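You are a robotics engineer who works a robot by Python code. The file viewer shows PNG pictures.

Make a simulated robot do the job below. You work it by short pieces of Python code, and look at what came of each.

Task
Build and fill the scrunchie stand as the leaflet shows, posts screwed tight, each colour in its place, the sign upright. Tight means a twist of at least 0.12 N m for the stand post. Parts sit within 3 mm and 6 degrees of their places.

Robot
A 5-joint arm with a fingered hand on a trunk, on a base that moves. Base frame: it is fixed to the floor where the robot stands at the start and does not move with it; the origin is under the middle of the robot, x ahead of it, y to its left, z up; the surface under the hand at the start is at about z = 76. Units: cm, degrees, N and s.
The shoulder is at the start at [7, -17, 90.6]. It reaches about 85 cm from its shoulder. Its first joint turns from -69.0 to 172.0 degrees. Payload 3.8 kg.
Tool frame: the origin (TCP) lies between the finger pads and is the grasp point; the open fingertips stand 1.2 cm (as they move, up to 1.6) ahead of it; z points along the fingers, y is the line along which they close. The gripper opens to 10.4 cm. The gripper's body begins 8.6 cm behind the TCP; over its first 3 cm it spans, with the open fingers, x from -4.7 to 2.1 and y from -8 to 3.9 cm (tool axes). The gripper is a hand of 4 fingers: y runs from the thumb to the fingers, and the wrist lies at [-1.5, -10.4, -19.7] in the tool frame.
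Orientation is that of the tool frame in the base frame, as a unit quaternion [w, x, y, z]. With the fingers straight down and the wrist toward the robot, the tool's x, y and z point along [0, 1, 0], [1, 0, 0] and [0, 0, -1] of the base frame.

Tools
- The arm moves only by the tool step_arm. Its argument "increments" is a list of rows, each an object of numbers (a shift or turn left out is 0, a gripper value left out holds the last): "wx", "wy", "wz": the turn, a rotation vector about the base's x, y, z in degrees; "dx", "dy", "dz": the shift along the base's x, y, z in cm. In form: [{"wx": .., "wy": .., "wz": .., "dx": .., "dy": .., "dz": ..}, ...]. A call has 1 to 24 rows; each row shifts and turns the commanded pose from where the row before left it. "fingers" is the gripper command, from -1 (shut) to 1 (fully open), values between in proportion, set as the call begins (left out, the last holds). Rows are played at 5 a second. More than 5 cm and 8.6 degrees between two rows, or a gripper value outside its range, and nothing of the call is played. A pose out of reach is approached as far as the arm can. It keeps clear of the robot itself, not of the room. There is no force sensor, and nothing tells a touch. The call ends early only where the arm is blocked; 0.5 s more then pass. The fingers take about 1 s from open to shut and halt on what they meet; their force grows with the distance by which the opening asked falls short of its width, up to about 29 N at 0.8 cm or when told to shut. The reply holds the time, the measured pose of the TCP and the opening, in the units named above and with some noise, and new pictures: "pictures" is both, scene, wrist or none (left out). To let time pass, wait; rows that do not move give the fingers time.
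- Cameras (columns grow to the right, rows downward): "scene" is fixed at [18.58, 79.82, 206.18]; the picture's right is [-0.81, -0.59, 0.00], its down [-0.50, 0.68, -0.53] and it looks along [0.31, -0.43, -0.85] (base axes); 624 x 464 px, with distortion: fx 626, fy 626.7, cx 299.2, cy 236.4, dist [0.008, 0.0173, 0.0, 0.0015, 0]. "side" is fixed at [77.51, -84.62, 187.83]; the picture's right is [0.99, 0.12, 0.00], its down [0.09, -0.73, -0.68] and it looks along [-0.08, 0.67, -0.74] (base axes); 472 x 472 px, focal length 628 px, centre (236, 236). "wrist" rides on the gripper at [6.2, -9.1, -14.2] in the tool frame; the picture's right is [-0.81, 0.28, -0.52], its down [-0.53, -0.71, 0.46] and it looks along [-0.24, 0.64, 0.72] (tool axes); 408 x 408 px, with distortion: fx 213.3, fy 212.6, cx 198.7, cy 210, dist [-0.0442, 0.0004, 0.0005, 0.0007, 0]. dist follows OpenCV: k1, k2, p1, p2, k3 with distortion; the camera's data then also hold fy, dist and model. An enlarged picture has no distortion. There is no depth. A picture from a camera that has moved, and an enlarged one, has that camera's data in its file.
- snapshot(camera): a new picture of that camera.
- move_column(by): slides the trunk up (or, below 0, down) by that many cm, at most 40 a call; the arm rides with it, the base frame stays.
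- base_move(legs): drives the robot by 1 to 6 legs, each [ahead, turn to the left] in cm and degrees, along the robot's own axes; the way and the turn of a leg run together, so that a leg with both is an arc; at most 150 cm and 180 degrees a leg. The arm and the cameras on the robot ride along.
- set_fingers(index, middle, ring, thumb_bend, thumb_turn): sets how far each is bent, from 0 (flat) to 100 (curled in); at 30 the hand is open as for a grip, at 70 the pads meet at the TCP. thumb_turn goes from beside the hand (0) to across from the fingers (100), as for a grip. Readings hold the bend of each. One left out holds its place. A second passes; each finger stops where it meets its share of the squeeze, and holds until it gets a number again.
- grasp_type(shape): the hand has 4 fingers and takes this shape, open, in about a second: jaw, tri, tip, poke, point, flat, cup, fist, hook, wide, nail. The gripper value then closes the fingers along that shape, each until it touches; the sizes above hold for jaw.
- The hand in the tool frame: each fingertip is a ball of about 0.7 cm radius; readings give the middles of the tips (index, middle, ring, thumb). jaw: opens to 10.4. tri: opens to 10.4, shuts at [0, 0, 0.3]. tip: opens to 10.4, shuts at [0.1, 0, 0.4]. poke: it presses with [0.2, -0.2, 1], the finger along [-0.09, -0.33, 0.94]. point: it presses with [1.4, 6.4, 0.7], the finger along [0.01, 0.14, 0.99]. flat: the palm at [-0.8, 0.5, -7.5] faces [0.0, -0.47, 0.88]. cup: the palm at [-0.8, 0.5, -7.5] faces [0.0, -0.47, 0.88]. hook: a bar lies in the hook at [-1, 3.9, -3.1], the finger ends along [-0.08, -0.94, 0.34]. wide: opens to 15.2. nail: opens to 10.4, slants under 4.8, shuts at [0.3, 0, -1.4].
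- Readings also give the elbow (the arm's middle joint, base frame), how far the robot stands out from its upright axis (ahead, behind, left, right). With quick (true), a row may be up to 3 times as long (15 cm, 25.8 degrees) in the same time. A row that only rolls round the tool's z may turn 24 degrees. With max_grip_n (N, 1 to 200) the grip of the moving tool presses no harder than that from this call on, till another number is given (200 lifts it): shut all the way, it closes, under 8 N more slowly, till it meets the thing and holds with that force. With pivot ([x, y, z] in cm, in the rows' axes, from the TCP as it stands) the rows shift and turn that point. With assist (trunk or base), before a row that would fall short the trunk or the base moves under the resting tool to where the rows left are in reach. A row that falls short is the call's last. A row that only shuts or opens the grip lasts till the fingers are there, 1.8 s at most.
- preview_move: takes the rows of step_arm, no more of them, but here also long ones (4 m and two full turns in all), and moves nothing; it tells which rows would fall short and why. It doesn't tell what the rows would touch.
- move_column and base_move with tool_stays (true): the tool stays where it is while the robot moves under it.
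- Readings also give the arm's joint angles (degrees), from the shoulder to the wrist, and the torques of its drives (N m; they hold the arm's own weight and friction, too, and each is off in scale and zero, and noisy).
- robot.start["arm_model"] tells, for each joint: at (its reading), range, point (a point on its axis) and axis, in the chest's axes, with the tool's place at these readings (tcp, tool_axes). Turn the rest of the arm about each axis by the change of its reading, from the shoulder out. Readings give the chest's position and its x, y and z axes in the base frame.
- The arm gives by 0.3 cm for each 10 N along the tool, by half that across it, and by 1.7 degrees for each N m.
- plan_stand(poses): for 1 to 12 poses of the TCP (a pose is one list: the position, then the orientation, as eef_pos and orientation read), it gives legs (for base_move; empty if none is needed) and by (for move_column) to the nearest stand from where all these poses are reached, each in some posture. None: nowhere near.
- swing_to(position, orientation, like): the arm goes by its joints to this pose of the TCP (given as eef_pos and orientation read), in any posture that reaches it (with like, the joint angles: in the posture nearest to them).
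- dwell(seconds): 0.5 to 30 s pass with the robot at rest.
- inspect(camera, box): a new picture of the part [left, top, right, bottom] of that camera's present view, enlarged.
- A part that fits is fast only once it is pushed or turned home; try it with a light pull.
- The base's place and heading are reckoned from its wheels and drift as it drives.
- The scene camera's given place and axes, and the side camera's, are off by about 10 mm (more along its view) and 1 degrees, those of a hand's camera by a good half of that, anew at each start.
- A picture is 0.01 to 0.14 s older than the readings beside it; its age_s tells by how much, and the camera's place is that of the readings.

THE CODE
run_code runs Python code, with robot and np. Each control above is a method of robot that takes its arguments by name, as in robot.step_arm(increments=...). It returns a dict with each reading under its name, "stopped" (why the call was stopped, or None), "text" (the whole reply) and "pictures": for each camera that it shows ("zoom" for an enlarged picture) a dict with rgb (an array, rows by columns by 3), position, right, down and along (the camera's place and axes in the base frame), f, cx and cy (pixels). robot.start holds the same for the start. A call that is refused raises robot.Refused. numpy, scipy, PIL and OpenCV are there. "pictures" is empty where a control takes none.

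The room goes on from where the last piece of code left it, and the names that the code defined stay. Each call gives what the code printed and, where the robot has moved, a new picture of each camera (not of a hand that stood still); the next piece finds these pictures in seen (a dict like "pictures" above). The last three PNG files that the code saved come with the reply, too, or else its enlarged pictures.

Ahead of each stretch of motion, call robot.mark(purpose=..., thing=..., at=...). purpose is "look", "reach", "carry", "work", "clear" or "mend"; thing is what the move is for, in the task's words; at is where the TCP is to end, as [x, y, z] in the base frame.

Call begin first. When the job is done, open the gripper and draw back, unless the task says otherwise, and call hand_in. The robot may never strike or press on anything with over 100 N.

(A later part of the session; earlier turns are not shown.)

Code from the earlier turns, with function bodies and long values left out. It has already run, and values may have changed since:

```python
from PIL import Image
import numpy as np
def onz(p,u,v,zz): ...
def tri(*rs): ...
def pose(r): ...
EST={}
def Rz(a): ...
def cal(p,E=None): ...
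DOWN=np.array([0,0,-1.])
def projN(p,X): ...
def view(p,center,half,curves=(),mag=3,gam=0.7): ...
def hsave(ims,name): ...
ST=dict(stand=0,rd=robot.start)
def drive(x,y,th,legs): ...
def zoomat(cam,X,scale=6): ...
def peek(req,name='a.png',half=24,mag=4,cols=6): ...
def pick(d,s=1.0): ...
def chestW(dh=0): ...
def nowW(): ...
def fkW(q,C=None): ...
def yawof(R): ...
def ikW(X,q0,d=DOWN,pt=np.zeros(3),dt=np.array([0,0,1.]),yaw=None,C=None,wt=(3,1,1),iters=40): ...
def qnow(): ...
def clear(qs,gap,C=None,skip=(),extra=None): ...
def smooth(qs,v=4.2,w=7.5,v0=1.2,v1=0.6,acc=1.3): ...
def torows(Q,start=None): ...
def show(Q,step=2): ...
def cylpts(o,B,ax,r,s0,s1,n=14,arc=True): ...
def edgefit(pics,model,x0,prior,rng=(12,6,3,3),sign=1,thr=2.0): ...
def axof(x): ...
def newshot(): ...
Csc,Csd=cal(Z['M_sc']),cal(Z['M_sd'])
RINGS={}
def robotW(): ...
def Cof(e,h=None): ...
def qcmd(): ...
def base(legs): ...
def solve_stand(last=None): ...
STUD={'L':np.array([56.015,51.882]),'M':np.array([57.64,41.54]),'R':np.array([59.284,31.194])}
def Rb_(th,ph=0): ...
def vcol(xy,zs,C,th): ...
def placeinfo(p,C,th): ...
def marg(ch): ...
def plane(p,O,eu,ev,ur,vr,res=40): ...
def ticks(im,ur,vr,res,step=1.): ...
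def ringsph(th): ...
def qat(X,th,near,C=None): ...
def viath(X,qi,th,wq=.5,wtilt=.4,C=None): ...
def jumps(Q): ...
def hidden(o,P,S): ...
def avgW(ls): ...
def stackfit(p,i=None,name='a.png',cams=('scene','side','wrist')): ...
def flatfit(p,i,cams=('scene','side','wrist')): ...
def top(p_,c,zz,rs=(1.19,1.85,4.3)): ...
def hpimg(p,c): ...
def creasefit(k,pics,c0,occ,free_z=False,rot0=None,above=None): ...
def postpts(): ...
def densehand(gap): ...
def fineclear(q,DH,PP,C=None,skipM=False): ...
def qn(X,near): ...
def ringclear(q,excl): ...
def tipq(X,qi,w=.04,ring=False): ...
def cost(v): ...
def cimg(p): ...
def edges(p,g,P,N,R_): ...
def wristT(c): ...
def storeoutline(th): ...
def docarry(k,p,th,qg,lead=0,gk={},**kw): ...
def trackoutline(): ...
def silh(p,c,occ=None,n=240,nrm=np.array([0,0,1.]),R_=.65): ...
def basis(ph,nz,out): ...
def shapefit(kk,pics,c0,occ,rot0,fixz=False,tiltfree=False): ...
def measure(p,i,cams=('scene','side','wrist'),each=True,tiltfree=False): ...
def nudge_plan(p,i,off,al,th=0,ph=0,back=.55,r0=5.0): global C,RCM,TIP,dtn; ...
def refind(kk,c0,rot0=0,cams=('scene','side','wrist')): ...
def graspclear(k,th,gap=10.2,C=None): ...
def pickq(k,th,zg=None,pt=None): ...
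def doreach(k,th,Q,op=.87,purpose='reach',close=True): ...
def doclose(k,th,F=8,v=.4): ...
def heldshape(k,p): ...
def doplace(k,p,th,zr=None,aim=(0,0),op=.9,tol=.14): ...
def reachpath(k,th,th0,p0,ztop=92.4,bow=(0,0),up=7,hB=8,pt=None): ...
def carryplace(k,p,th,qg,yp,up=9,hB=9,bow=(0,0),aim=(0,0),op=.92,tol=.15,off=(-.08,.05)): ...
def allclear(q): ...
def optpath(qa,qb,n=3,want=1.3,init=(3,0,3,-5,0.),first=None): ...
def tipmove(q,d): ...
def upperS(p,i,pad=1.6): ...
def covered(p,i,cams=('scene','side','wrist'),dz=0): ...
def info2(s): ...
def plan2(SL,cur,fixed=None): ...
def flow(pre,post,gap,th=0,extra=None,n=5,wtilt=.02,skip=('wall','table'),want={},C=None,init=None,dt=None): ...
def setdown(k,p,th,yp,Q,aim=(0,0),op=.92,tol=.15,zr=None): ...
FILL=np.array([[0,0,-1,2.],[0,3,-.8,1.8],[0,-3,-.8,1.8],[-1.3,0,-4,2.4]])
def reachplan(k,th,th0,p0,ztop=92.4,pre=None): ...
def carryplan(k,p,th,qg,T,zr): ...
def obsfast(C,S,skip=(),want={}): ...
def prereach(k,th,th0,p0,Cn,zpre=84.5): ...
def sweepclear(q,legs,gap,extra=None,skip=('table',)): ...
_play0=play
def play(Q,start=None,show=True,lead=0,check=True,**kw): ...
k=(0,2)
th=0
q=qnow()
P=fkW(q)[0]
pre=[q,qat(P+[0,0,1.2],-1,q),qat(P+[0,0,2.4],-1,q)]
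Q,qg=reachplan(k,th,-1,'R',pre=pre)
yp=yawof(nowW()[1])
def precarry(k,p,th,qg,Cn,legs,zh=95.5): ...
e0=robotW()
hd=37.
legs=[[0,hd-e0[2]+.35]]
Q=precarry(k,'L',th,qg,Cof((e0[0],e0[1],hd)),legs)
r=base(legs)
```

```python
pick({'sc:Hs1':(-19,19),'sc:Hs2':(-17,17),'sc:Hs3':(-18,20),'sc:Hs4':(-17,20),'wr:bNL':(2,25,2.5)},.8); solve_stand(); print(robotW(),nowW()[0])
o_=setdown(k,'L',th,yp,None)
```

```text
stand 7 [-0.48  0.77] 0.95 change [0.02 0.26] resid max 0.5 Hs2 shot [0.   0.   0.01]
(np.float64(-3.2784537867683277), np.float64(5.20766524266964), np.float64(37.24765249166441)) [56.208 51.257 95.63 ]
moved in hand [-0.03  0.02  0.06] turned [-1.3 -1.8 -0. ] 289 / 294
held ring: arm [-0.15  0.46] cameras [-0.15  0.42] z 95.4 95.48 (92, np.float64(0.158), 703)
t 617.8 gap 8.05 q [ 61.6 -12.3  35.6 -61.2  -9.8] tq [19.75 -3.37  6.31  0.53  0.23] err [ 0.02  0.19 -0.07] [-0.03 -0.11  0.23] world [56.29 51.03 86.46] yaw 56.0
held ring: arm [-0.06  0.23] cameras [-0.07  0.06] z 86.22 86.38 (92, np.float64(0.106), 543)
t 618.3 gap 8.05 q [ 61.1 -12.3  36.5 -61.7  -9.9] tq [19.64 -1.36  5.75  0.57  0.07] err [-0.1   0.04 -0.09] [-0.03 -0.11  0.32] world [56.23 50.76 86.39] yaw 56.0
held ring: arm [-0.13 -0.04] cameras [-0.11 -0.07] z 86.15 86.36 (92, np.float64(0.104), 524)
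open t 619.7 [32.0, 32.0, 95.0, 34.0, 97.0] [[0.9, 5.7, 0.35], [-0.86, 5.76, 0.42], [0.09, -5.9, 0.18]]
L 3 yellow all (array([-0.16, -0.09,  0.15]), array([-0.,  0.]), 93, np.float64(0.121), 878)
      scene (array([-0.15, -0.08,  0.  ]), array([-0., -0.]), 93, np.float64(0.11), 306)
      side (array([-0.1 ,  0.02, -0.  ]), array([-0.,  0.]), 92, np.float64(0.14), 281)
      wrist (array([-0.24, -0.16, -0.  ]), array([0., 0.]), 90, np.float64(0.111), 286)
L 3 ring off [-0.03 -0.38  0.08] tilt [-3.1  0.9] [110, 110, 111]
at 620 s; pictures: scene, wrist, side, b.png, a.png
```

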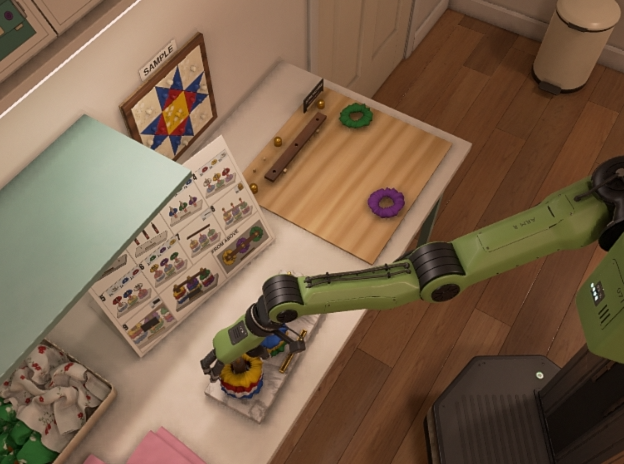

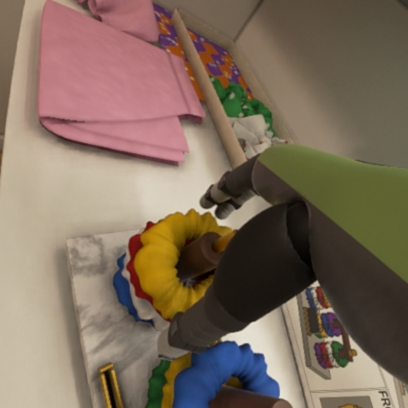

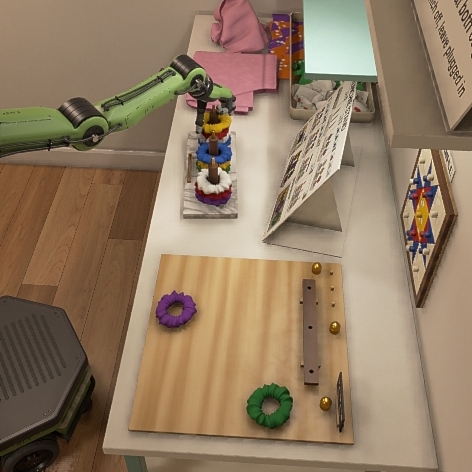

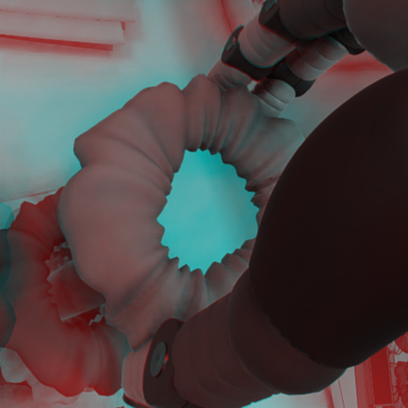

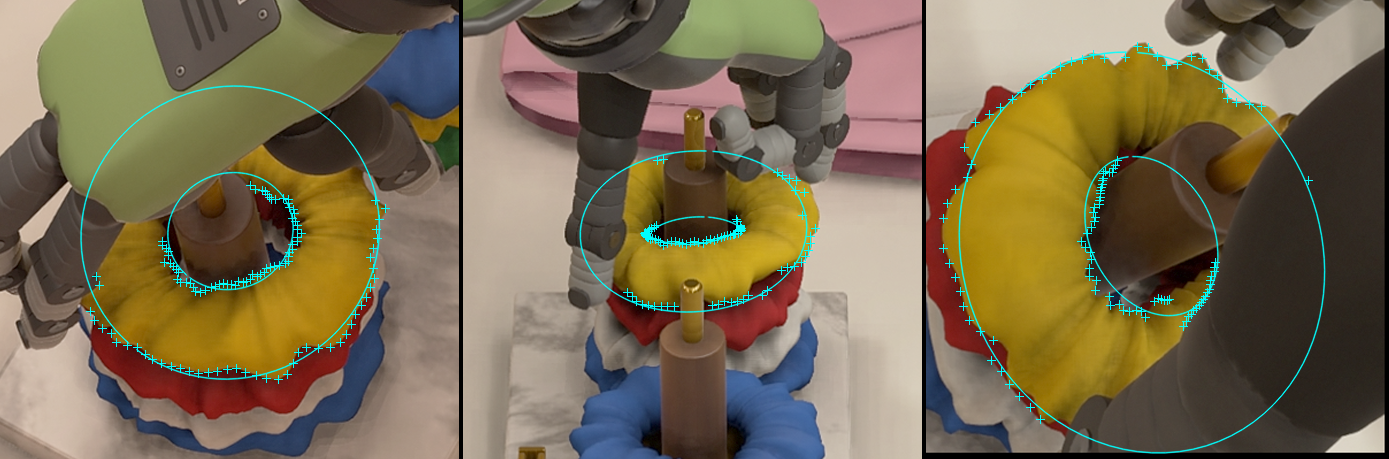

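```python
k=(2,3)
for t_ in(0,2,4,6): o=vcol(RINGS[k]['c'],[78.3,82.],chestW(),t_); print(t_,o and (round(o[0][0][0]),o[0][0][1].round(),o[0][1][1].round(),clear([o[0][0][1]],10.2,skip=('rings','table'))))
th=4; Q,qg=reachplan(k,th,0,'L'); show(Q,2); print(Q.round()[-5:])
```

```text
0 []
2 []
4 []
6 (-57, array([ 50.,  48.,  16., -51.,  63.]), array([ 47.,  49.,  27., -64.,  69.]), {'board': (0.3, 0, 4)})
Traceback (most recent call last):
  File "code203", line 3, in <module>
    th=4; Q,qg=reachplan(k,th,0,'L'); show(Q,2); print(Q.round()[-5:])
               ~~~~~~~~~^^^^^^^^^^^^
  File "code193", line 3, in reachplan
    ST['tgt']=k; qg=pickq(k,th)
                    ~~~~~^^^^^^
  File "code175", line 2, in pickq
    o=vcol(RINGS[k]['c'],[78.3,82.],chestW(),th); q=max(o,key=marg)[0][1]; zg=78.3+.6*abs(np.sin(np.radians(th))) if zg is None else zg; qs=[]
                                                    ~~~^^^^^^^^^^^^
ValueError: max() iterable argument is empty
at 620 s; pictures: none, as the robot has not moved
```

```python
e0=robotW()
for a in(0,1.5,3,4.5,6):
    for t in(-10,-8,-6,-4):
        e=drive(*e0,[[a,t]]); Cn=Cof(e); out=[]
        for kk,p in(((0,1),'M'),((2,3),'R')):
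            ok=[]
            for t_ in(0,2,4):
                o=vcol(RINGS[kk]['c'],[78.3,82.],Cn,t_); b_=placeinfo(p,Cn,t_)
                if o and b_ and clear([o[0][0][1]],10.2,Cn).get('bar',(9,))[0]>.3: ok.append((t_,round(marg(o[0])),int(o[0][0][1][2]),int(b_[0][0][1][1]),int(b_[0][0][1][0])))
            out.append(ok)
        print(a,t,np.round(e,1),out)
```

```text
0 -10 [-3.3  5.2 27.2] [[(0, 15, 109, -15, 49), (2, 15, 109, -15, 49), (4, 15, 110, -15, 49)], []]
0 -8 [-3.3  5.2 29.2] [[(0, 12, 109, -13, 48), (2, 12, 110, -13, 47), (4, 12, 110, -13, 47)], []]
0 -6 [-3.3  5.2 31.2] [[(0, 9, 110, -11, 46), (2, 9, 110, -11, 46), (4, 9, 110, -11, 46)], []]
0 -4 [-3.3  5.2 33.2] [[(0, 5, 109, -9, 45), (2, 5, 110, -9, 45), (4, 5, 110, -9, 45)], []]
1.5 -10 [-2.   6.  27.2] [[(0, 13, 112, -16, 46), (2, 13, 112, -15, 45), (4, 13, 112, -15, 45)], [(0, 16, 18, -8, 35), (2, 19, 20, -8, 35), (4, 21, 22, -8, 35)]]
1.5 -8 [-2.   6.  29.2] [[(0, 10, 112, -14, 44), (2, 10, 112, -14, 44), (4, 10, 112, -13, 44)], [(0, 18, 20, -6, 34), (2, 20, 22, -6, 34), (4, 22, 24, -6, 34)]]
1.5 -6 [-2.   6.  31.2] [[(0, 7, 112, -12, 43), (2, 6, 112, -12, 43), (4, 7, 112, -11, 43)], [(0, 19, 21, -4, 33), (2, 21, 22, -4, 33), (4, 23, 24, -3, 33)]]
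1.5 -4 [-2.   6.  33.2] [[], [(0, 19, 20, -2, 32), (2, 20, 22, -1, 32), (4, 22, 24, -1, 32)]]
3 -10 [-0.7  6.8 27.2] [[(0, 11, 114, -16, 42), (2, 11, 114, -16, 42), (4, 11, 115, -16, 42)], [(0, 27, 29, -8, 33), (2, 28, 30, -8, 33), (4, 30, 31, -8, 32)]]
3 -8 [-0.8  6.8 29.2] [[(0, 8, 114, -14, 41), (2, 8, 114, -14, 41), (4, 8, 115, -14, 41)], [(0, 27, 29, -6, 32), (2, 28, 30, -6, 32), (4, 30, 31, -6, 31)]]
3 -6 [-0.8  6.9 31.2] [[], [(0, 27, 28, -4, 31), (2, 28, 29, -4, 31), (4, 29, 31, -3, 30)]]
3 -4 [-0.8  6.9 33.2] [[], [(0, 25, 27, -2, 30), (2, 26, 28, -1, 30), (4, 28, 29, -1, 29)]]
4.5 -10 [ 0.5  7.6 27.2] [[(0, 9, 116, -17, 40), (2, 9, 117, -16, 39), (4, 9, 117, -16, 39)], [(0, 33, 35, -9, 30), (2, 34, 36, -8, 30), (4, 36, 37, -8, 30)]]
4.5 -8 [ 0.5  7.6 29.2] [[(0, 5, 116, -15, 39), (2, 5, 117, -14, 38), (4, 6, 117, -14, 38)], [(0, 33, 34, -6, 29), (2, 34, 35, -6, 29), (4, 35, 36, -6, 29)]]
4.5 -6 [ 0.5  7.7 31.2] [[], [(0, 31, 33, -4, 29), (2, 32, 34, -4, 28), (4, 33, 35, -4, 28)]]
4.5 -4 [ 0.4  7.8 33.2] [[], [(0, 30, 31, -2, 28), (2, 30, 32, -1, 27), (4, 31, 33, -1, 27)]]
6 -10 [ 1.8  8.4 27.2] [[(0, 7, 119, -17, 37), (2, 7, 119, -17, 37), (4, 7, 119, -17, 37)], [(0, 38, 40, -9, 28), (2, 39, 40, -9, 28), (4, 40, 41, -8, 28)]]
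6 -8 [ 1.8  8.5 29.2] [[], [(0, 37, 38, -6, 27), (2, 38, 39, -6, 27), (4, 38, 40, -6, 27)]]
6 -6 [ 1.7  8.6 31.2] [[], [(0, 35, 36, -4, 26), (2, 36, 37, -4, 26), (4, 37, 38, -4, 26)]]
6 -4 [ 1.6  8.6 33.2] [[], [(0, 32, 34, -2, 25), (2, 33, 34, -1, 25), (4, 34, 35, -1, 25)]]
at 620 s; pictures: none, as the robot has not moved
```

```python
def pvq(q,q0=None):
    q0=qcmd() if q0 is None else q0; Q=np.array([q0+(np.array(q,float)-q0)*s for s in np.linspace(0,1,13)[1:]]); return robot.preview_move(increments=torows(Q,ST['cmd']))['text'].split('\n')[0][:60]
for q1 in(30,36,40,44,48):
    print(q1,[q2 for q2 in(-8,-10,-12,-13,-14,-15,-16,-17,-18,-20) if pvq([q1,q2,70,-78,-15]).startswith('every')])
```

```text
30 [-8, -10, -12, -13]
36 [-8, -10, -12, -13, -14, -15]
40 [-8, -10, -12, -13, -14, -15, -16]
44 [-8, -10, -12, -13, -14, -15, -16, -17]
48 [-8, -10, -12, -13, -14, -15, -16, -17, -18]
at 620 s; pictures: scene, wrist, side
```

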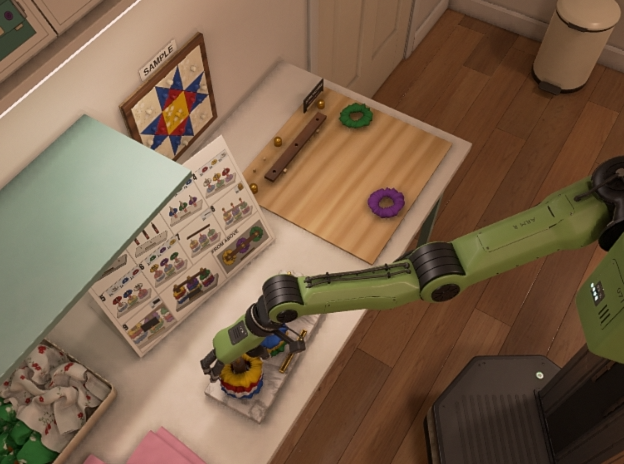

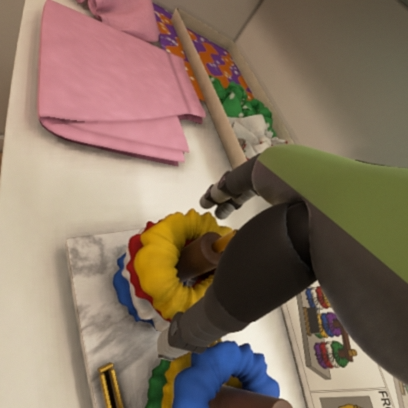

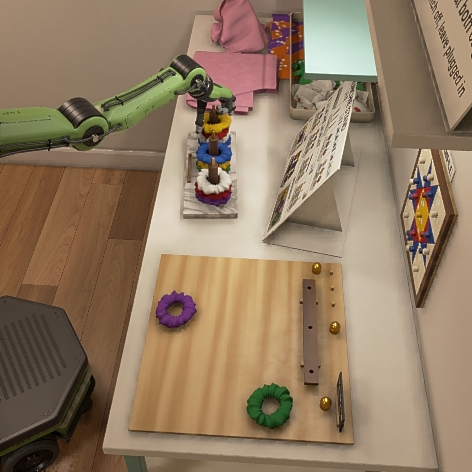

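```python
k=(0,1); th=0; legs=[[2.2,-7.8]]; Q=prereach(k,th,0,'L',Cof(drive(*e0,legs))); show(Q,2); legs=[[2.2,-8.1]]; sw=sweepclear(Q[-1],legs,10.2); print(sw); assert all(v[0]>2 for v in sw.values())
robot.mark(purpose='reach',thing='purple scrunchie',at=[*RINGS[k]['c'].round(1).tolist(),78.3])
r=play(Q,start=ST['cmd'],fingers=1.0); r=base(legs); print(robotW(),nowW()[0]); newshot()
print(peek(dict(wrist=['hole1','hole2','hole3','brdNL','brdFL'],scene=['Hs1','Hs2','Hs3','Hs4'],side=['Hs1','Hs2','Hs3','Hs4']),half=32,mag=3,cols=7))
```

```text
reach 16 {'M': (3.4, 1, 10), 'L': (3.3, 0, 19), 'R': (3.0, 4, 21), 'rings': (4.6, 13, 4)} (array([6.1, 4. , 8.4, 5.8, 7.3]), np.float64(6.6))
16 [[56.3, 50.8, 91.9, 0.0], [60.4, 44.4, 95.2, 1.8], [62.9, 35.7, 95.1, 4.7], [63.3, 27.1, 94.3, 6.5], [61.9, 18.6, 91.6, 7.2], [59.6, 10.7, 87.7, 5.5], [57.3, 4.5, 85.0, 2.6], [55.6, 1.1, 84.5, 2.4]]
{'rings': (4.3, 0, np.float64(0.25), 4)}
t 623.3 gap 10.06 q [   6.1   34.9  120.9 -108.5   65.2] tq [8.21 7.78 4.2  0.15 0.01] err [-0.14  0.05 -0.05] [ 0.08 -0.03  0.16] world [55.42  1.16 84.43] yaw -25.7
t 624.6 None [-1.1, 6.67, 28.4] [-1.1, 6.79, 118.49]
(np.float64(-1.3503782468245413), np.float64(6.549725119228982), np.float64(29.255042578386426)) [56.429 -5.667 84.43 ]
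['wr:hole1', 'wr:hole2', 'wr:hole3', 'sc:Hs1', 'sc:Hs2', 'sc:Hs3', 'sc:Hs4', 'si:Hs1', 'si:Hs2', 'si:Hs3', 'si:Hs4']
at 625 s; pictures: scene, wrist, side, a.png
```

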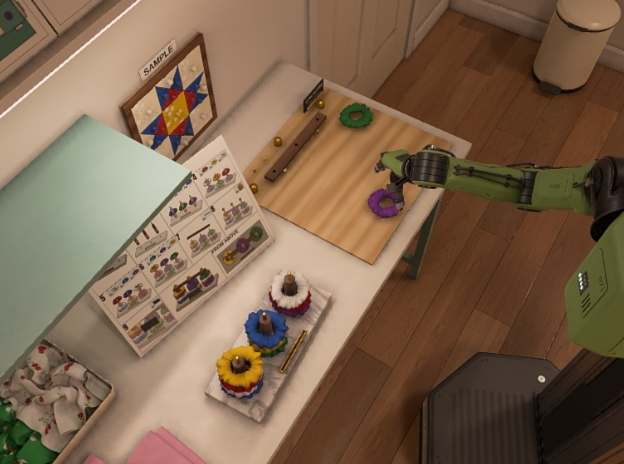

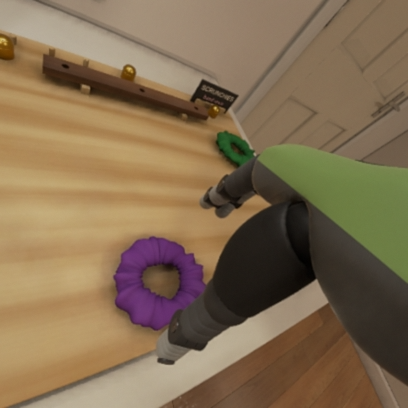

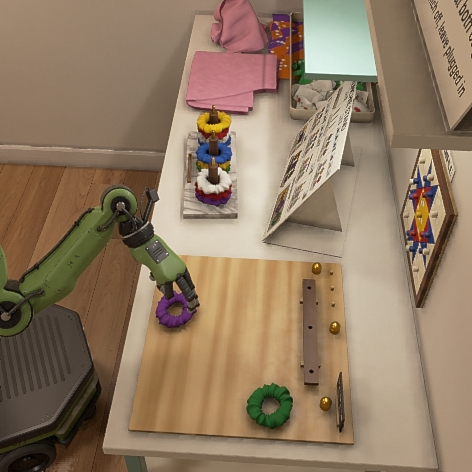

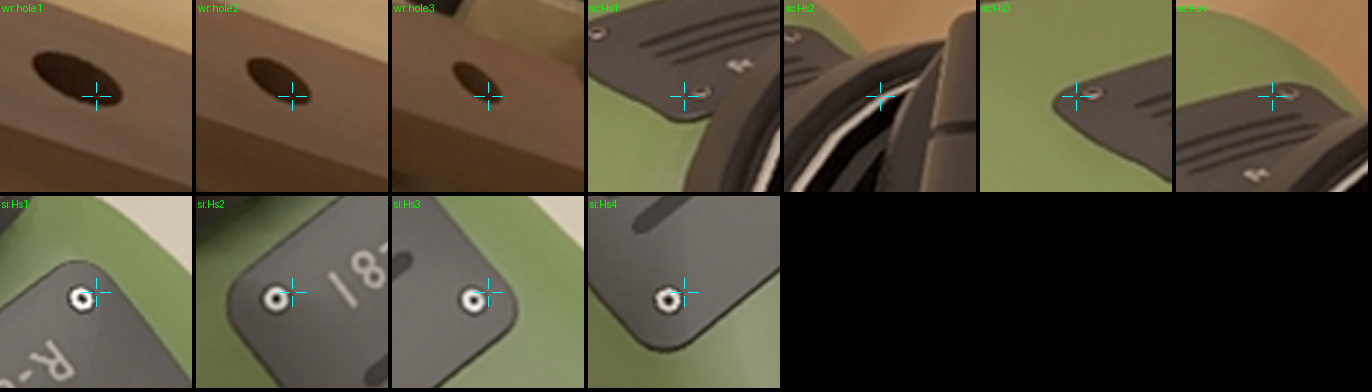

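```python
pick({'wr:hole1':(-19,-16),'wr:hole2':(-13,-14),'wr:hole3':(-11,-13),'sc:Hs1':(17,-3),'sc:Hs3':(17,-3),'sc:Hs4':(17,-3),'si:Hs1':(-14,6),'si:Hs2':(-16,7),'si:Hs3':(-14,8),'si:Hs4':(-16,8)},.8); solve_stand(); print(robotW(),nowW()[0])
ST['tgt']=k; qg=pickq(k,th); Q=smooth([qnow()]+qg[::-1],v=3,v0=1.2,v1=.6); ST['cmd']=pose(ST['rd']); show(Q,1)
doreach(k,th,Q,op=1.0); yp=yawof(nowW()[1]); storeoutline(th)
Q=carryplan(k,'M',th,qg,STUD['M']+[0,.03],86.3); show(Q,2); o_=setdown(k,'M',th,yp,Q,tol=.17)
```

```text
stand 8 [-0.59  0.62] 0.86 change [-0.11 -0.15] resid max 0.6 Hs1 shot [-0.   -0.    0.01]
(np.float64(-1.4816295714775443), np.float64(6.495471074353414), np.float64(29.166678785952)) [56.279 -5.81  84.43 ]
4 [[56.2, -5.7, 82.8, 0.6], [56.3, -5.6, 80.7, 0.0], [56.3, -5.6, 79.2, 0.0], [56.3, -5.6, 78.3, 0.0]]
t 625.8 gap 10.06 q [  1.6  32.4 113.6 -96.7  62.8] tq [6.34 7.98 4.61 0.27 0.04] err [-0.23 -0.12 -0.02] [-0.11  0.2   0.24] world [56.05 -5.75 78.28] yaw -29.1
[[0.9, 5.75, 0.39], [-0.9, 5.93, 0.32], [0.01, -5.93, 0.22]] [31.0, 30.0, 95.0, 32.0, 98.0]
closed t 626.7 8.91 [37.0, 39.0, 96.0, 34.0, 98.0] [[0.88, 5.05, 0.55], [-0.94, 4.66, 0.33], [-2.45, -0.67, -5.58], [-0.01, -5.13, 0.4]]
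closed t 627.4 8.57 [39.0, 40.0, 100.0, 36.0, 98.0] [[0.91, 4.72, 0.38], [-0.94, 4.66, 0.33], [-2.58, -0.53, -6.29], [-0.04, -4.9, 0.4]]
in hand [ 0.21 -0.06  0.24]
carry 19 {'board': (4.9, 0, 31), 'R': (3.1, 8, 23), 'M': (2.1, 13, 24), 'L': (6.0, 13, 21), 'stacks': (5.7, 13, 21)} (array([6. , 4.6, 5. , 7. , 8.7]), np.float64(5.0)) {'R': (5.1, 3, 11), 'L': (4.8, 3, 1), 'stacks': (1.5, 3, 10)}
19 [[56.3, -5.6, 80.1, 0.0], [57.7, -1.5, 85.9, 3.2], [60.0, 6.5, 89.4, 5.7], [61.5, 13.8, 91.9, 5.7], [62.1, 21.1, 93.9, 4.4], [61.5, 29.3, 95.8, 2.4], [59.2, 37.4, 96.7, 1.1], [57.9, 40.4, 93.3, 0.0], [57.9, 40.4, 88.9, 0.0], [57.9, 40.4, 86.5, 0.0]]
t 631.7 gap 8.52 q [ 45.4 -14.7  67.5 -78.2 -17.2] tq [16.26 -3.21  5.64  0.54  0.03] err [-0.23  0.05 -0.17] [0.15 0.07 0.32] world [57.67 40.43 86.37] yaw 53.7
moved in hand [ 0.01 -0.1  -0.16] turned [ 1.9 -0.4 -0.9] 305 / 320
held ring: arm [-0.29 -0.  ] cameras [0.03 0.03] z 86.29 86.4 (83, np.float64(0.127), 513)
open t 633.0 [33.0, 32.0, 96.0, 32.0, 98.0] [[0.99, 5.37, 0.4], [-0.83, 5.63, 0.38], [-0.03, -5.72, 0.21]]
M 3 purple all (array([-0.02, -0.06, -0.01]), array([0., 0.]), 85, np.float64(0.136), 812)
      scene (array([ 0.04, -0.08, -0.  ]), array([0., 0.]), 83, np.float64(0.095), 269)
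      side (array([ 0.14,  0.12, -0.  ]), array([-0.,  0.]), 84, np.float64(0.153), 274)
      wrist (array([-0.14, -0.09, -0.  ]), array([0., 0.]), 85, np.float64(0.117), 280)
M 3 ring off [ 0.05 -0.11 -0.25] tilt [1.1 6.5] [113, 104, 111]
at 633 s; pictures: scene, wrist, side, b.png, a.png
```

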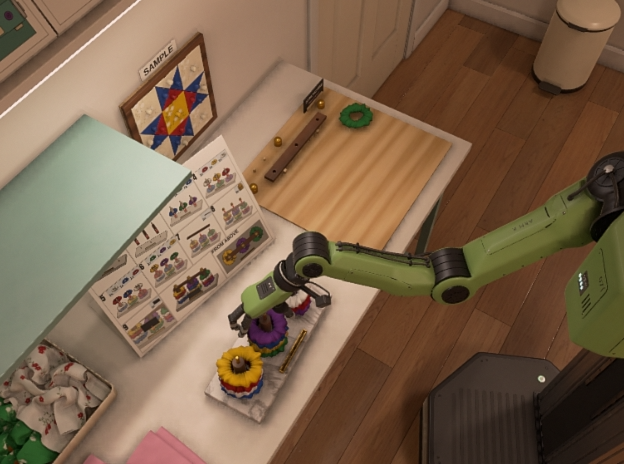

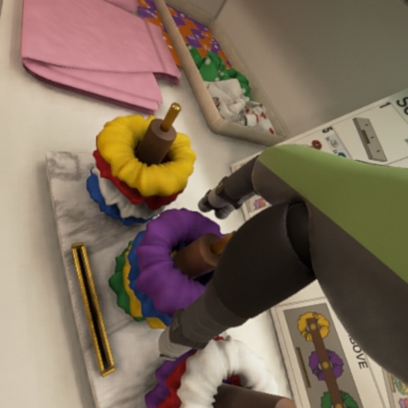

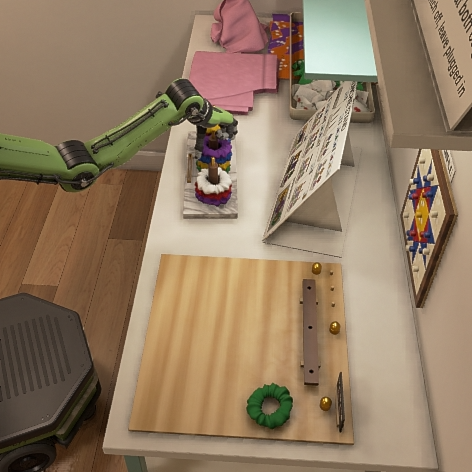

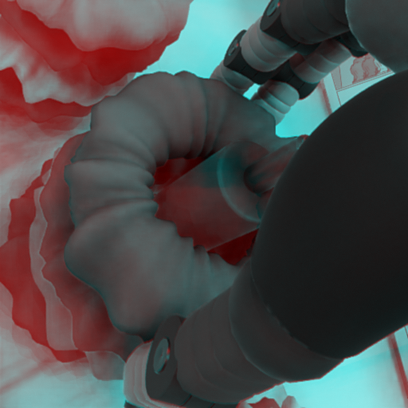

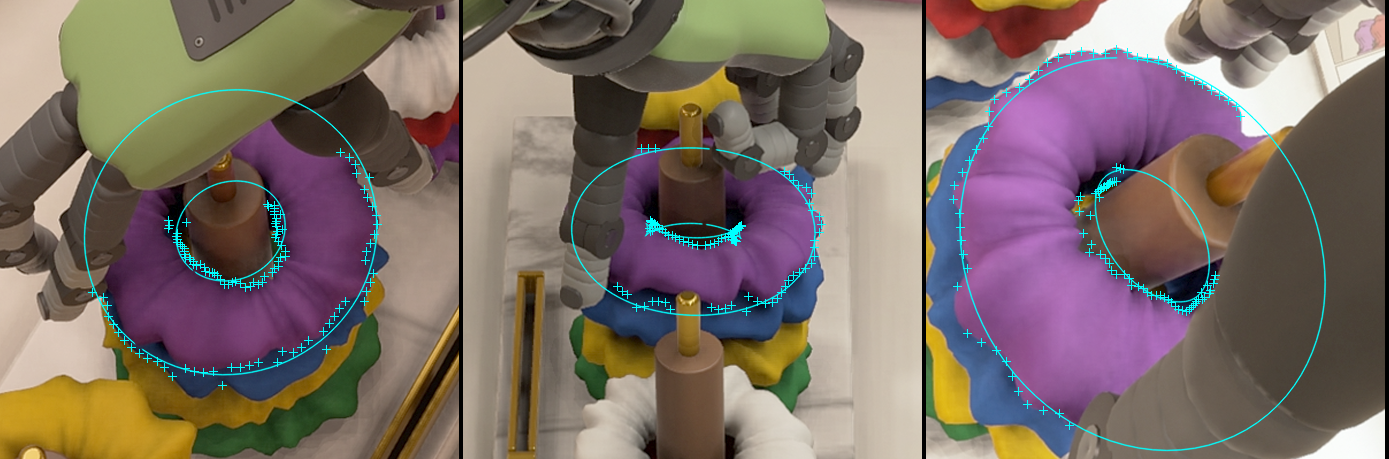

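```python
k=(2,3); th=3; Q,qg=reachplan(k,th,0,'M'); show(Q,2); print(Q.round()[-3:])
doreach(k,th,Q,op=1.0); yp=yawof(nowW()[1]); storeoutline(th)
Q=carryplan(k,'R',th,qg,STUD['R']+[0,.05],86.3); show(Q,2); o_=setdown(k,'R',th,yp,Q,tol=.15)
```

```text
reach 21 {'M': (0.1, 0, 19), 'L': (5.8, 0, 0), 'stacks': (4.2, 0, 20), 'R': (4.2, 2, 10), 'leafsup': (4.4, 6, 0), 'leaflet': (3.5, 7, 0), 'board': (0.4, 19, 4), 'caps': (6.0, 19, 0)} {'R': (5.3, 0, 10), 'L': (4.9, 0, 0), 'stacks': (1.6, 0, 10)} (array([2.9, 4.5, 4.8, 5. , 6.1]), np.float64(8.0))
21 [[57.9, 40.4, 88.7, 0.0], [60.3, 38.0, 95.4, 1.3], [65.1, 29.8, 95.9, 3.3], [68.8, 21.3, 94.4, 6.8], [71.9, 13.5, 93.1, 8.3], [74.8, 5.8, 91.6, 8.0], [77.6, -2.8, 89.6, 6.6], [79.6, -12.0, 88.0, 5.2], [79.6, -21.0, 85.5, 4.6], [78.3, -25.5, 81.2, 3.0], [78.4, -25.4, 78.3, 3.0]]
[[ 47.  43.  34. -63.  55.]
 [ 48.  42.  29. -58.  53.]
 [ 48.  41.  26. -55.  52.]]
t 637.7 gap 9.7 q [ 48.   41.4  27.1 -56.1  52. ] tq [12.88  8.76  5.05  0.27  0.07] err [-0.07 -0.09 -0.04] [-0.04  0.42 -0.24] world [ 78.3  -25.49  78.29] yaw -48.9
[[0.95, 5.81, 0.3], [-0.95, 5.91, 0.38], [-0.05, -5.88, 0.1]] [30.0, 30.0, 95.0, 35.0, 97.0]
closed t 639.2 8.42 [39.0, 39.0, 99.0, 37.0, 99.0] [[0.89, 4.72, 0.42], [-0.82, 4.65, 0.39], [-2.5, -0.64, -6.18], [0.02, -4.8, 0.37]]
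in hand [ 0.08 -0.02  0.24]
carry 21 {'bar': (4.3, 1, 21), 'board': (4.4, 0, 34), 'caps': (5.5, 0, 22), 'leaflet': (6.0, 9, 0), 'R': (2.2, 15, 25), 'M': (5.9, 15, 22), 'stacks': (5.7, 15, 22)} (array([2.3, 4.5, 6.6, 7.2, 5.7]), np.float64(15.1)) {'stacks': (1.6, 3, 4)}
21 [[78.4, -25.4, 80.0, 3.0], [79.0, -20.4, 84.2, 3.7], [78.8, -11.6, 86.4, 4.2], [77.1, -2.9, 88.7, 4.0], [74.1, 5.3, 91.1, 3.5], [70.1, 13.2, 93.2, 2.9], [65.8, 20.9, 95.3, 1.9], [61.4, 27.8, 96.5, 2.9], [59.2, 30.0, 93.3, 3.0], [59.2, 30.0, 88.9, 3.0], [59.2, 30.0, 86.5, 3.0]]
t 643.8 gap 8.42 q [ 35.7  -6.5  87.9 -87.2  -3.8] tq [14.87 -1.5   5.2   0.55  0.03] err [-0.25 -0.07 -0.11] [-0.17  0.18  0.52] world [59.   29.97 86.42] yaw 36.2
moved in hand [ 0.01  0.02 -0.  ] turned [ 0.8  0.4 -0.6] 304 / 318
held ring: arm [-0.23 -0.  ] cameras [ 0.02 -0.08] z 86.19 86.17 (86, np.float64(0.114), 572)
open t 645.3 [33.0, 32.0, 95.0, 33.0, 97.0] [[0.81, 5.51, 0.37], [-0.95, 5.7, 0.32], [0.08, -5.83, 0.2]]
R 3 green all (array([-0.04, -0.15,  0.03]), array([-0.,  0.]), 88, np.float64(0.173), 927)
      scene (array([ 0.01, -0.17, -0.  ]), array([ 0., -0.]), 85, np.float64(0.089), 286)
      side (array([ 0.02, -0.01, -0.  ]), array([-0.,  0.]), 86, np.float64(0.129), 349)
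      wrist (array([-0.2 , -0.25, -0.  ]), array([-0., -0.]), 87, np.float64(0.092), 279)
R 3 ring off [-0.14 -0.07 -0.13] tilt [1.1 0.4] [126, 105, 111]
at 645 s; pictures: scene, wrist, side, b.png, a.png
```

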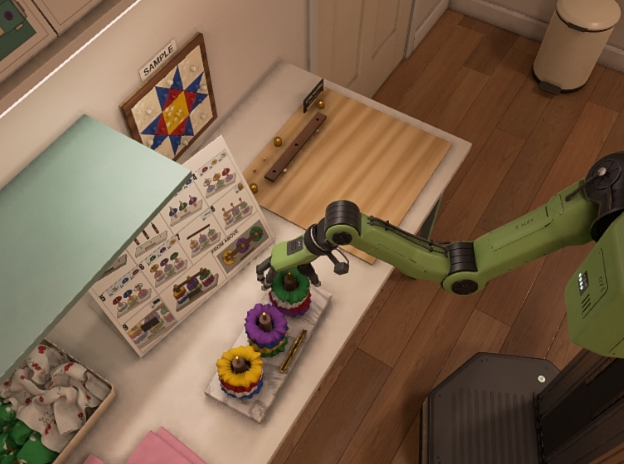

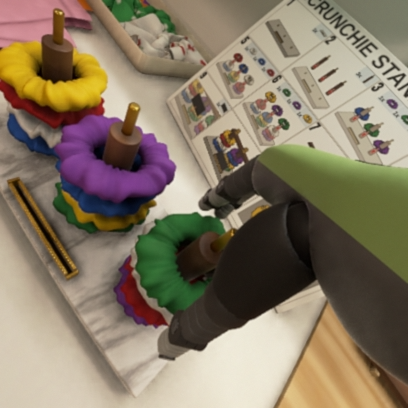

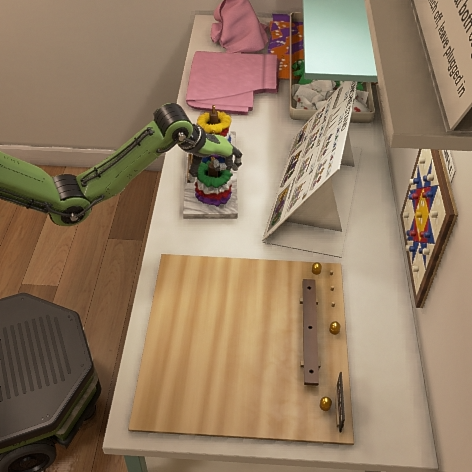

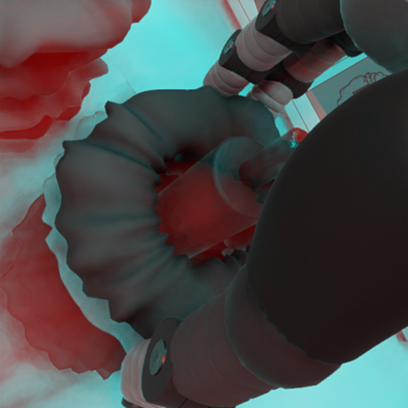

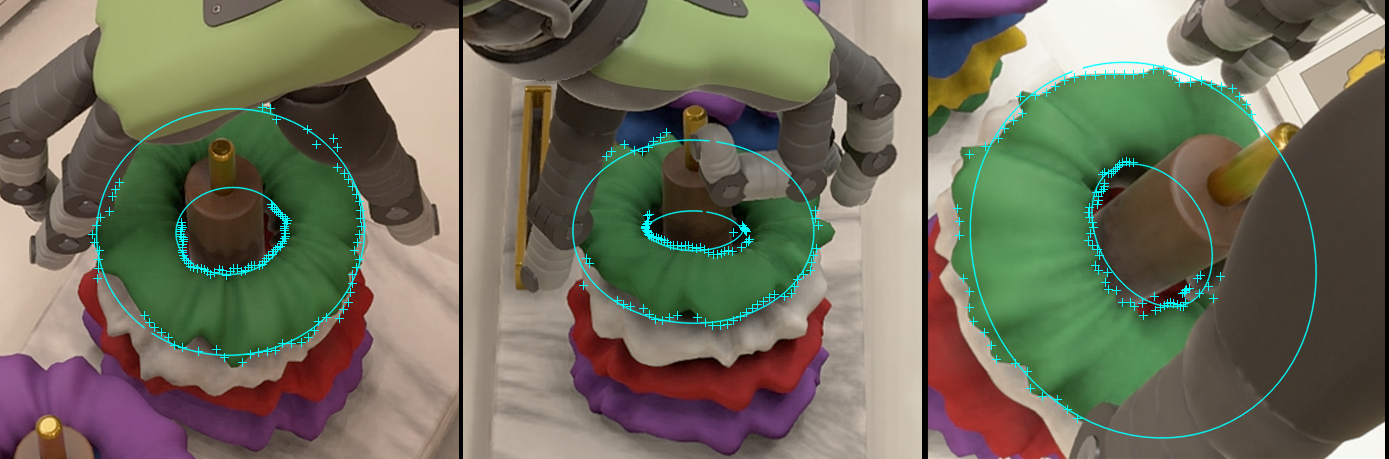

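```python
newshot(); print({n:EST[n].round(2) for n in('hole1','hole2','hole3','signL','signR')})
h1,h3=EST['hole1'],EST['hole3']; BA=np.degrees(np.arctan2(*(h1-h3)[1::-1]))-90; print('bar yaw',BA,np.linalg.norm(h1-h3),np.linalg.norm(STUD['L']-STUD['R']),np.linalg.norm(STUD['L']-STUD['M']))
bn,br=Rz(np.radians(BA))[:,0],Rz(np.radians(BA))[:,1]; O=EST['hole2'].copy(); ims=[]
for p_ in(Csc,Csd): ims.append(ticks(plane(p_,O,br,bn,(15,-15),(2.6,-2.6),46),(15,-15),(2.6,-2.6),46))
Image.fromarray(np.vstack(ims)).save('a.png')
ims=[]
for c_ in('scene','side'):
    ims.append(np.hstack([view(cal(zoomat(c_,X,6)),X,(110,110),[],2) for X in([86,10,78],[89.3,-4.7,78],[88.5,-23.7,78])]))
Image.fromarray(np.vstack(ims)).save('b.png')
```

```text
{'hole1': array([84.39,  3.39, 78.93]), 'hole2': array([85.08, -7.05, 78.92]), 'hole3': array([ 85.75, -17.51,  78.93]), 'signL': array([ 91.13, -18.7 ,  81.91]), 'signR': array([ 91.75, -28.56,  81.92])}
bar yaw 3.73450798269603 20.946799716027623 20.94468202193578 10.468886712540161
at 645 s; pictures: a.png, b.png
```

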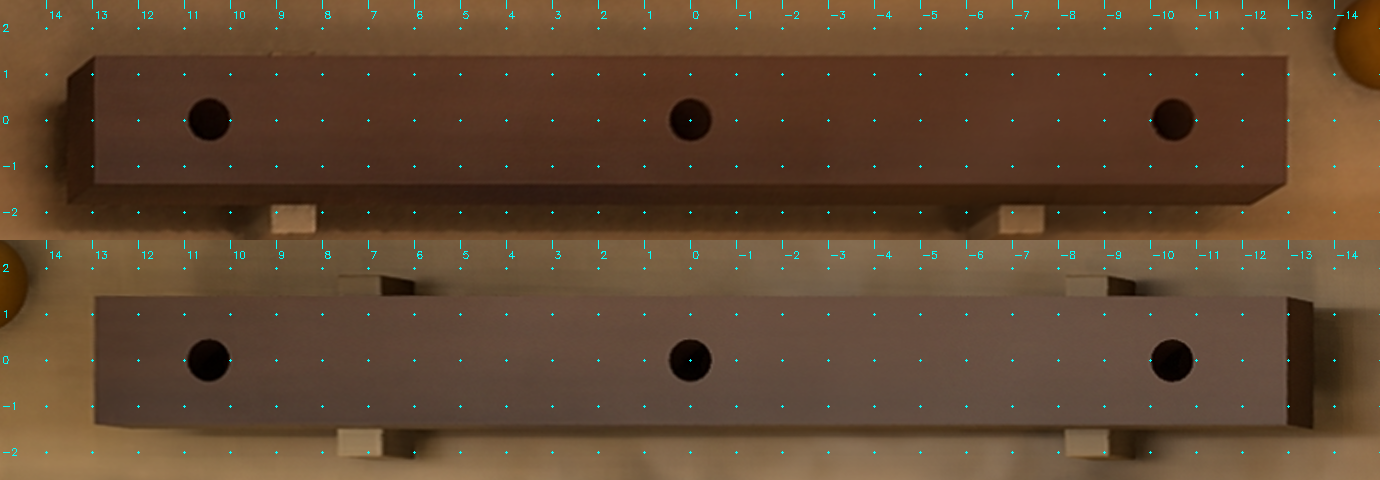

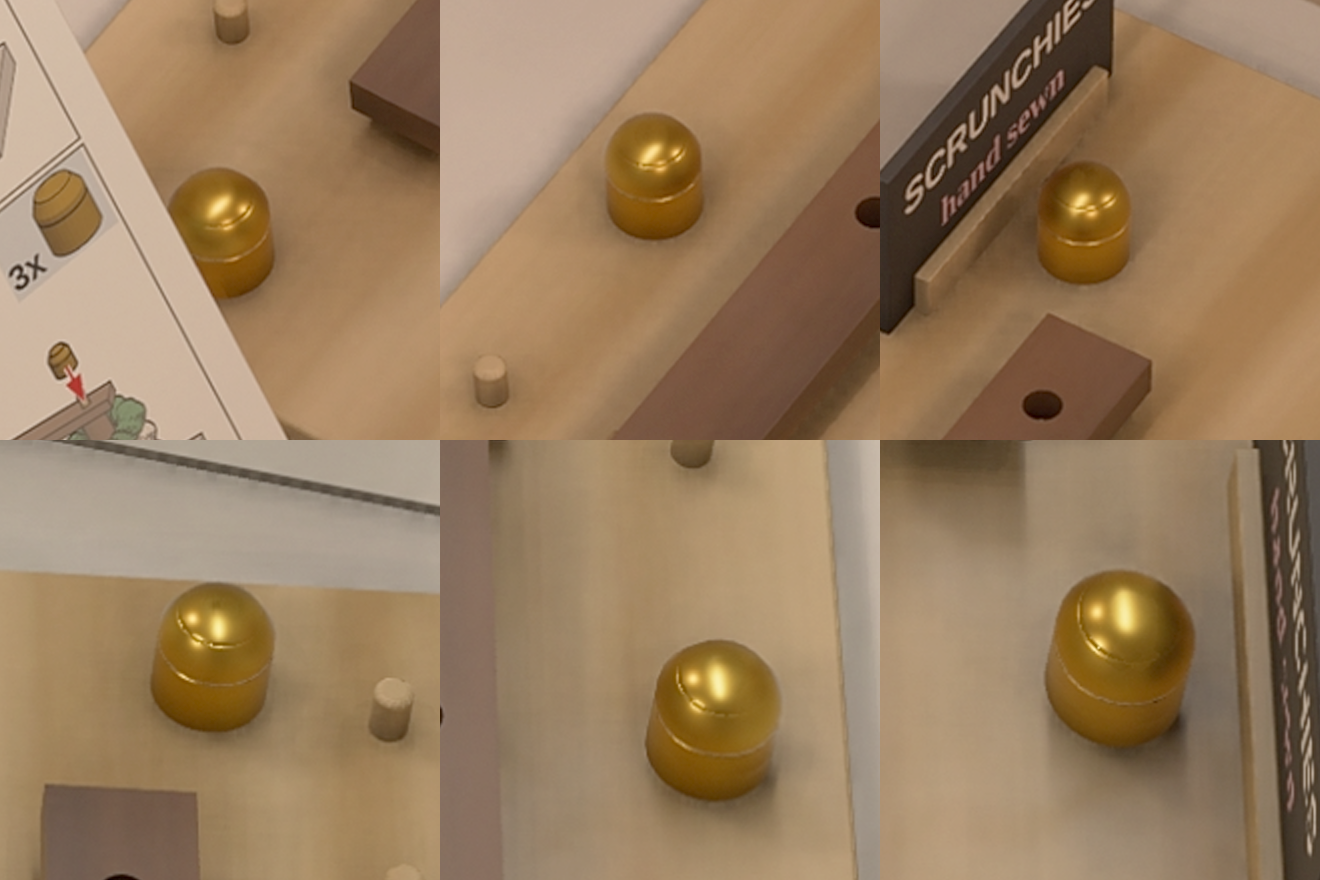

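```python
def cappts(o,B,ax,r,h,hd,arc=True):
    P,N=cylpts(o,B,ax,r,.15,h-.1,8,arc); c=B+ax*h; v=o-c; v/=np.linalg.norm(v); t=np.cross(ax,v); t/=np.linalg.norm(t); w=np.cross(v,t); a=np.radians(np.linspace(12,168,14))[:,None]
    n=t*np.cos(a)+w*np.sin(a); nz=(n@ax)[:,None]; nh=n-nz*ax; k_=np.sqrt(r*r*(nh*nh).sum(1)[:,None]+hd*hd*nz*nz)
    return np.vstack([P,c+(r*r*nh+hd*hd*nz*ax)/k_]),np.vstack([N,n])
def capfit(B0,cams=('scene','side'),pri=(1,1,.3,.001,.001,.1,.3,.3),shape=(1.05,1.5,1.),name=None,rng=(14,8,4,3),occ=None,arc=True):
    pics=[zoomat(c_,np.array(B0)+[0,0,1.2],6 if c_!='wrist' else 4) for c_ in cams]; pics=[cal(p_) for p_ in pics if p_ is not None]; ms=[]
    for p_ in pics:
        P,_=cappts(p_['position'],np.array(B0,float),np.array([0,0,1.]),*shape,arc)
        ms.append(np.ones(len(P),bool) if occ is None else ~hidden(p_['position'],P,occ if p_['cam']!='wrist' else occ[np.linalg.norm(occ[:,:3]-p_['position'],axis=1)>occ[:,3]+2]))
    M={id(p_):m for p_,m in zip(pics,ms)}
    def model(x,p): P,N=cappts(p['position'],x[:3],axof(x),*x[5:],arc); m=M[id(p)]; return P[m],N[m]
    pics=[p_ for p_ in pics if M[id(p_)].sum()>3]; x,e,n=edgefit(pics,model,np.r_[B0,0,0,shape],np.array(pri),rng,sign=0)
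    if name: hsave([view(p_,x[:3]+[0,0,1.2],(90,90),[[q] for q in model(x,p_)[0]],2.4) for p_ in pics],name)
    print('cap',x[:3].round(3),'lean',np.degrees(x[3:5]).round(1),'r,h,dome',x[5:].round(2),e,n); return x
CAP={}
for i,(pa_,pb_) in enumerate([((86,10,78),(221,233,213,657)),((89.3,-4.7,78),(215,176,274,720)),((88.5,-23.7,78),(205,222,240,657))]):
    ps=[cal(zoomat(c_,pa_,6)) for c_ in('scene','side')]; uv=[projN(p_,np.array(pa_,float))[0] for p_ in ps]
    X=tri([(ps[0],*(uv[0]+(np.array(pb_[:2])-220)/2)),(ps[1],*(uv[1]+(np.array([pb_[2],pb_[3]-440])-220)/2))]); X=np.array(X[0] if isinstance(X,tuple) else X); print(X)
    CAP[i+1]=capfit([X[0],X[1],76.93],name='abc'[i]+'.png')
```

```text
Traceback (most recent call last):
  File "code210", line 18, in <module>
    X=tri([(ps[0],*(uv[0]+(np.array(pb_[:2])-220)/2)),(ps[1],*(uv[1]+(np.array([pb_[2],pb_[3]-440])-220)/2))]); X=np.array(X[0] if isinstance(X,tuple) else X); print(X)
  File "code6", line 18, in tri
    M=np.eye(3)-np.outer(d,d);A+=M;b+=M@o
                ~~~~~~~~^^^^^
TypeError: unsupported operand type(s) for *: 'dict' and 'dict'
at 645 s; pictures: 1223_zoom.png, 1224_zoom.png
```

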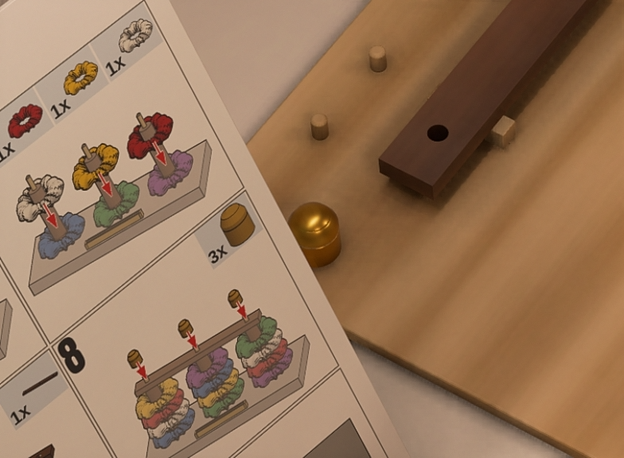

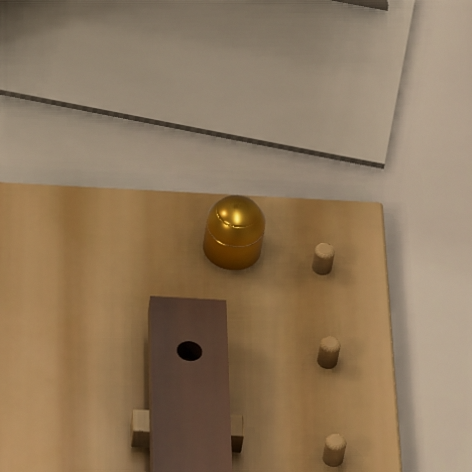

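```python
for i,(pa_,pb_) in enumerate([((86,10,78),(221,233,213,657)),((89.3,-4.7,78),(215,176,274,720)),((88.5,-23.7,78),(205,222,240,657))]):
    ps=[cal(zoomat(c_,pa_,6)) for c_ in('scene','side')]; uv=[projN(p_,np.array(pa_,float))[0] for p_ in ps]
    X=.5*(onz(ps[0],*(uv[0]+(np.array(pb_[:2])-220)/2),77.8)+onz(ps[1],*(uv[1]+(np.array([pb_[2],pb_[3]-440])-220)/2),77.8))
    CAP[i+1]=capfit([X[0],X[1],76.93],name='abc'[i]+'.png')
```

```text
cap [85.871 10.17  76.959] lean [0. 0.] r,h,dome [1.09 1.32 1.19] 0.22 [27, 38]
cap [90.272 -5.723 76.952] lean [-0.  0.] r,h,dome [1.09 1.39 1.07] 0.2 [38, 38]
cap [ 88.822 -23.506  76.958] lean [0. 0.] r,h,dome [1.09 1.46 0.92] 0.23 [38, 38]
at 645 s; pictures: a.png, b.png, c.png
```

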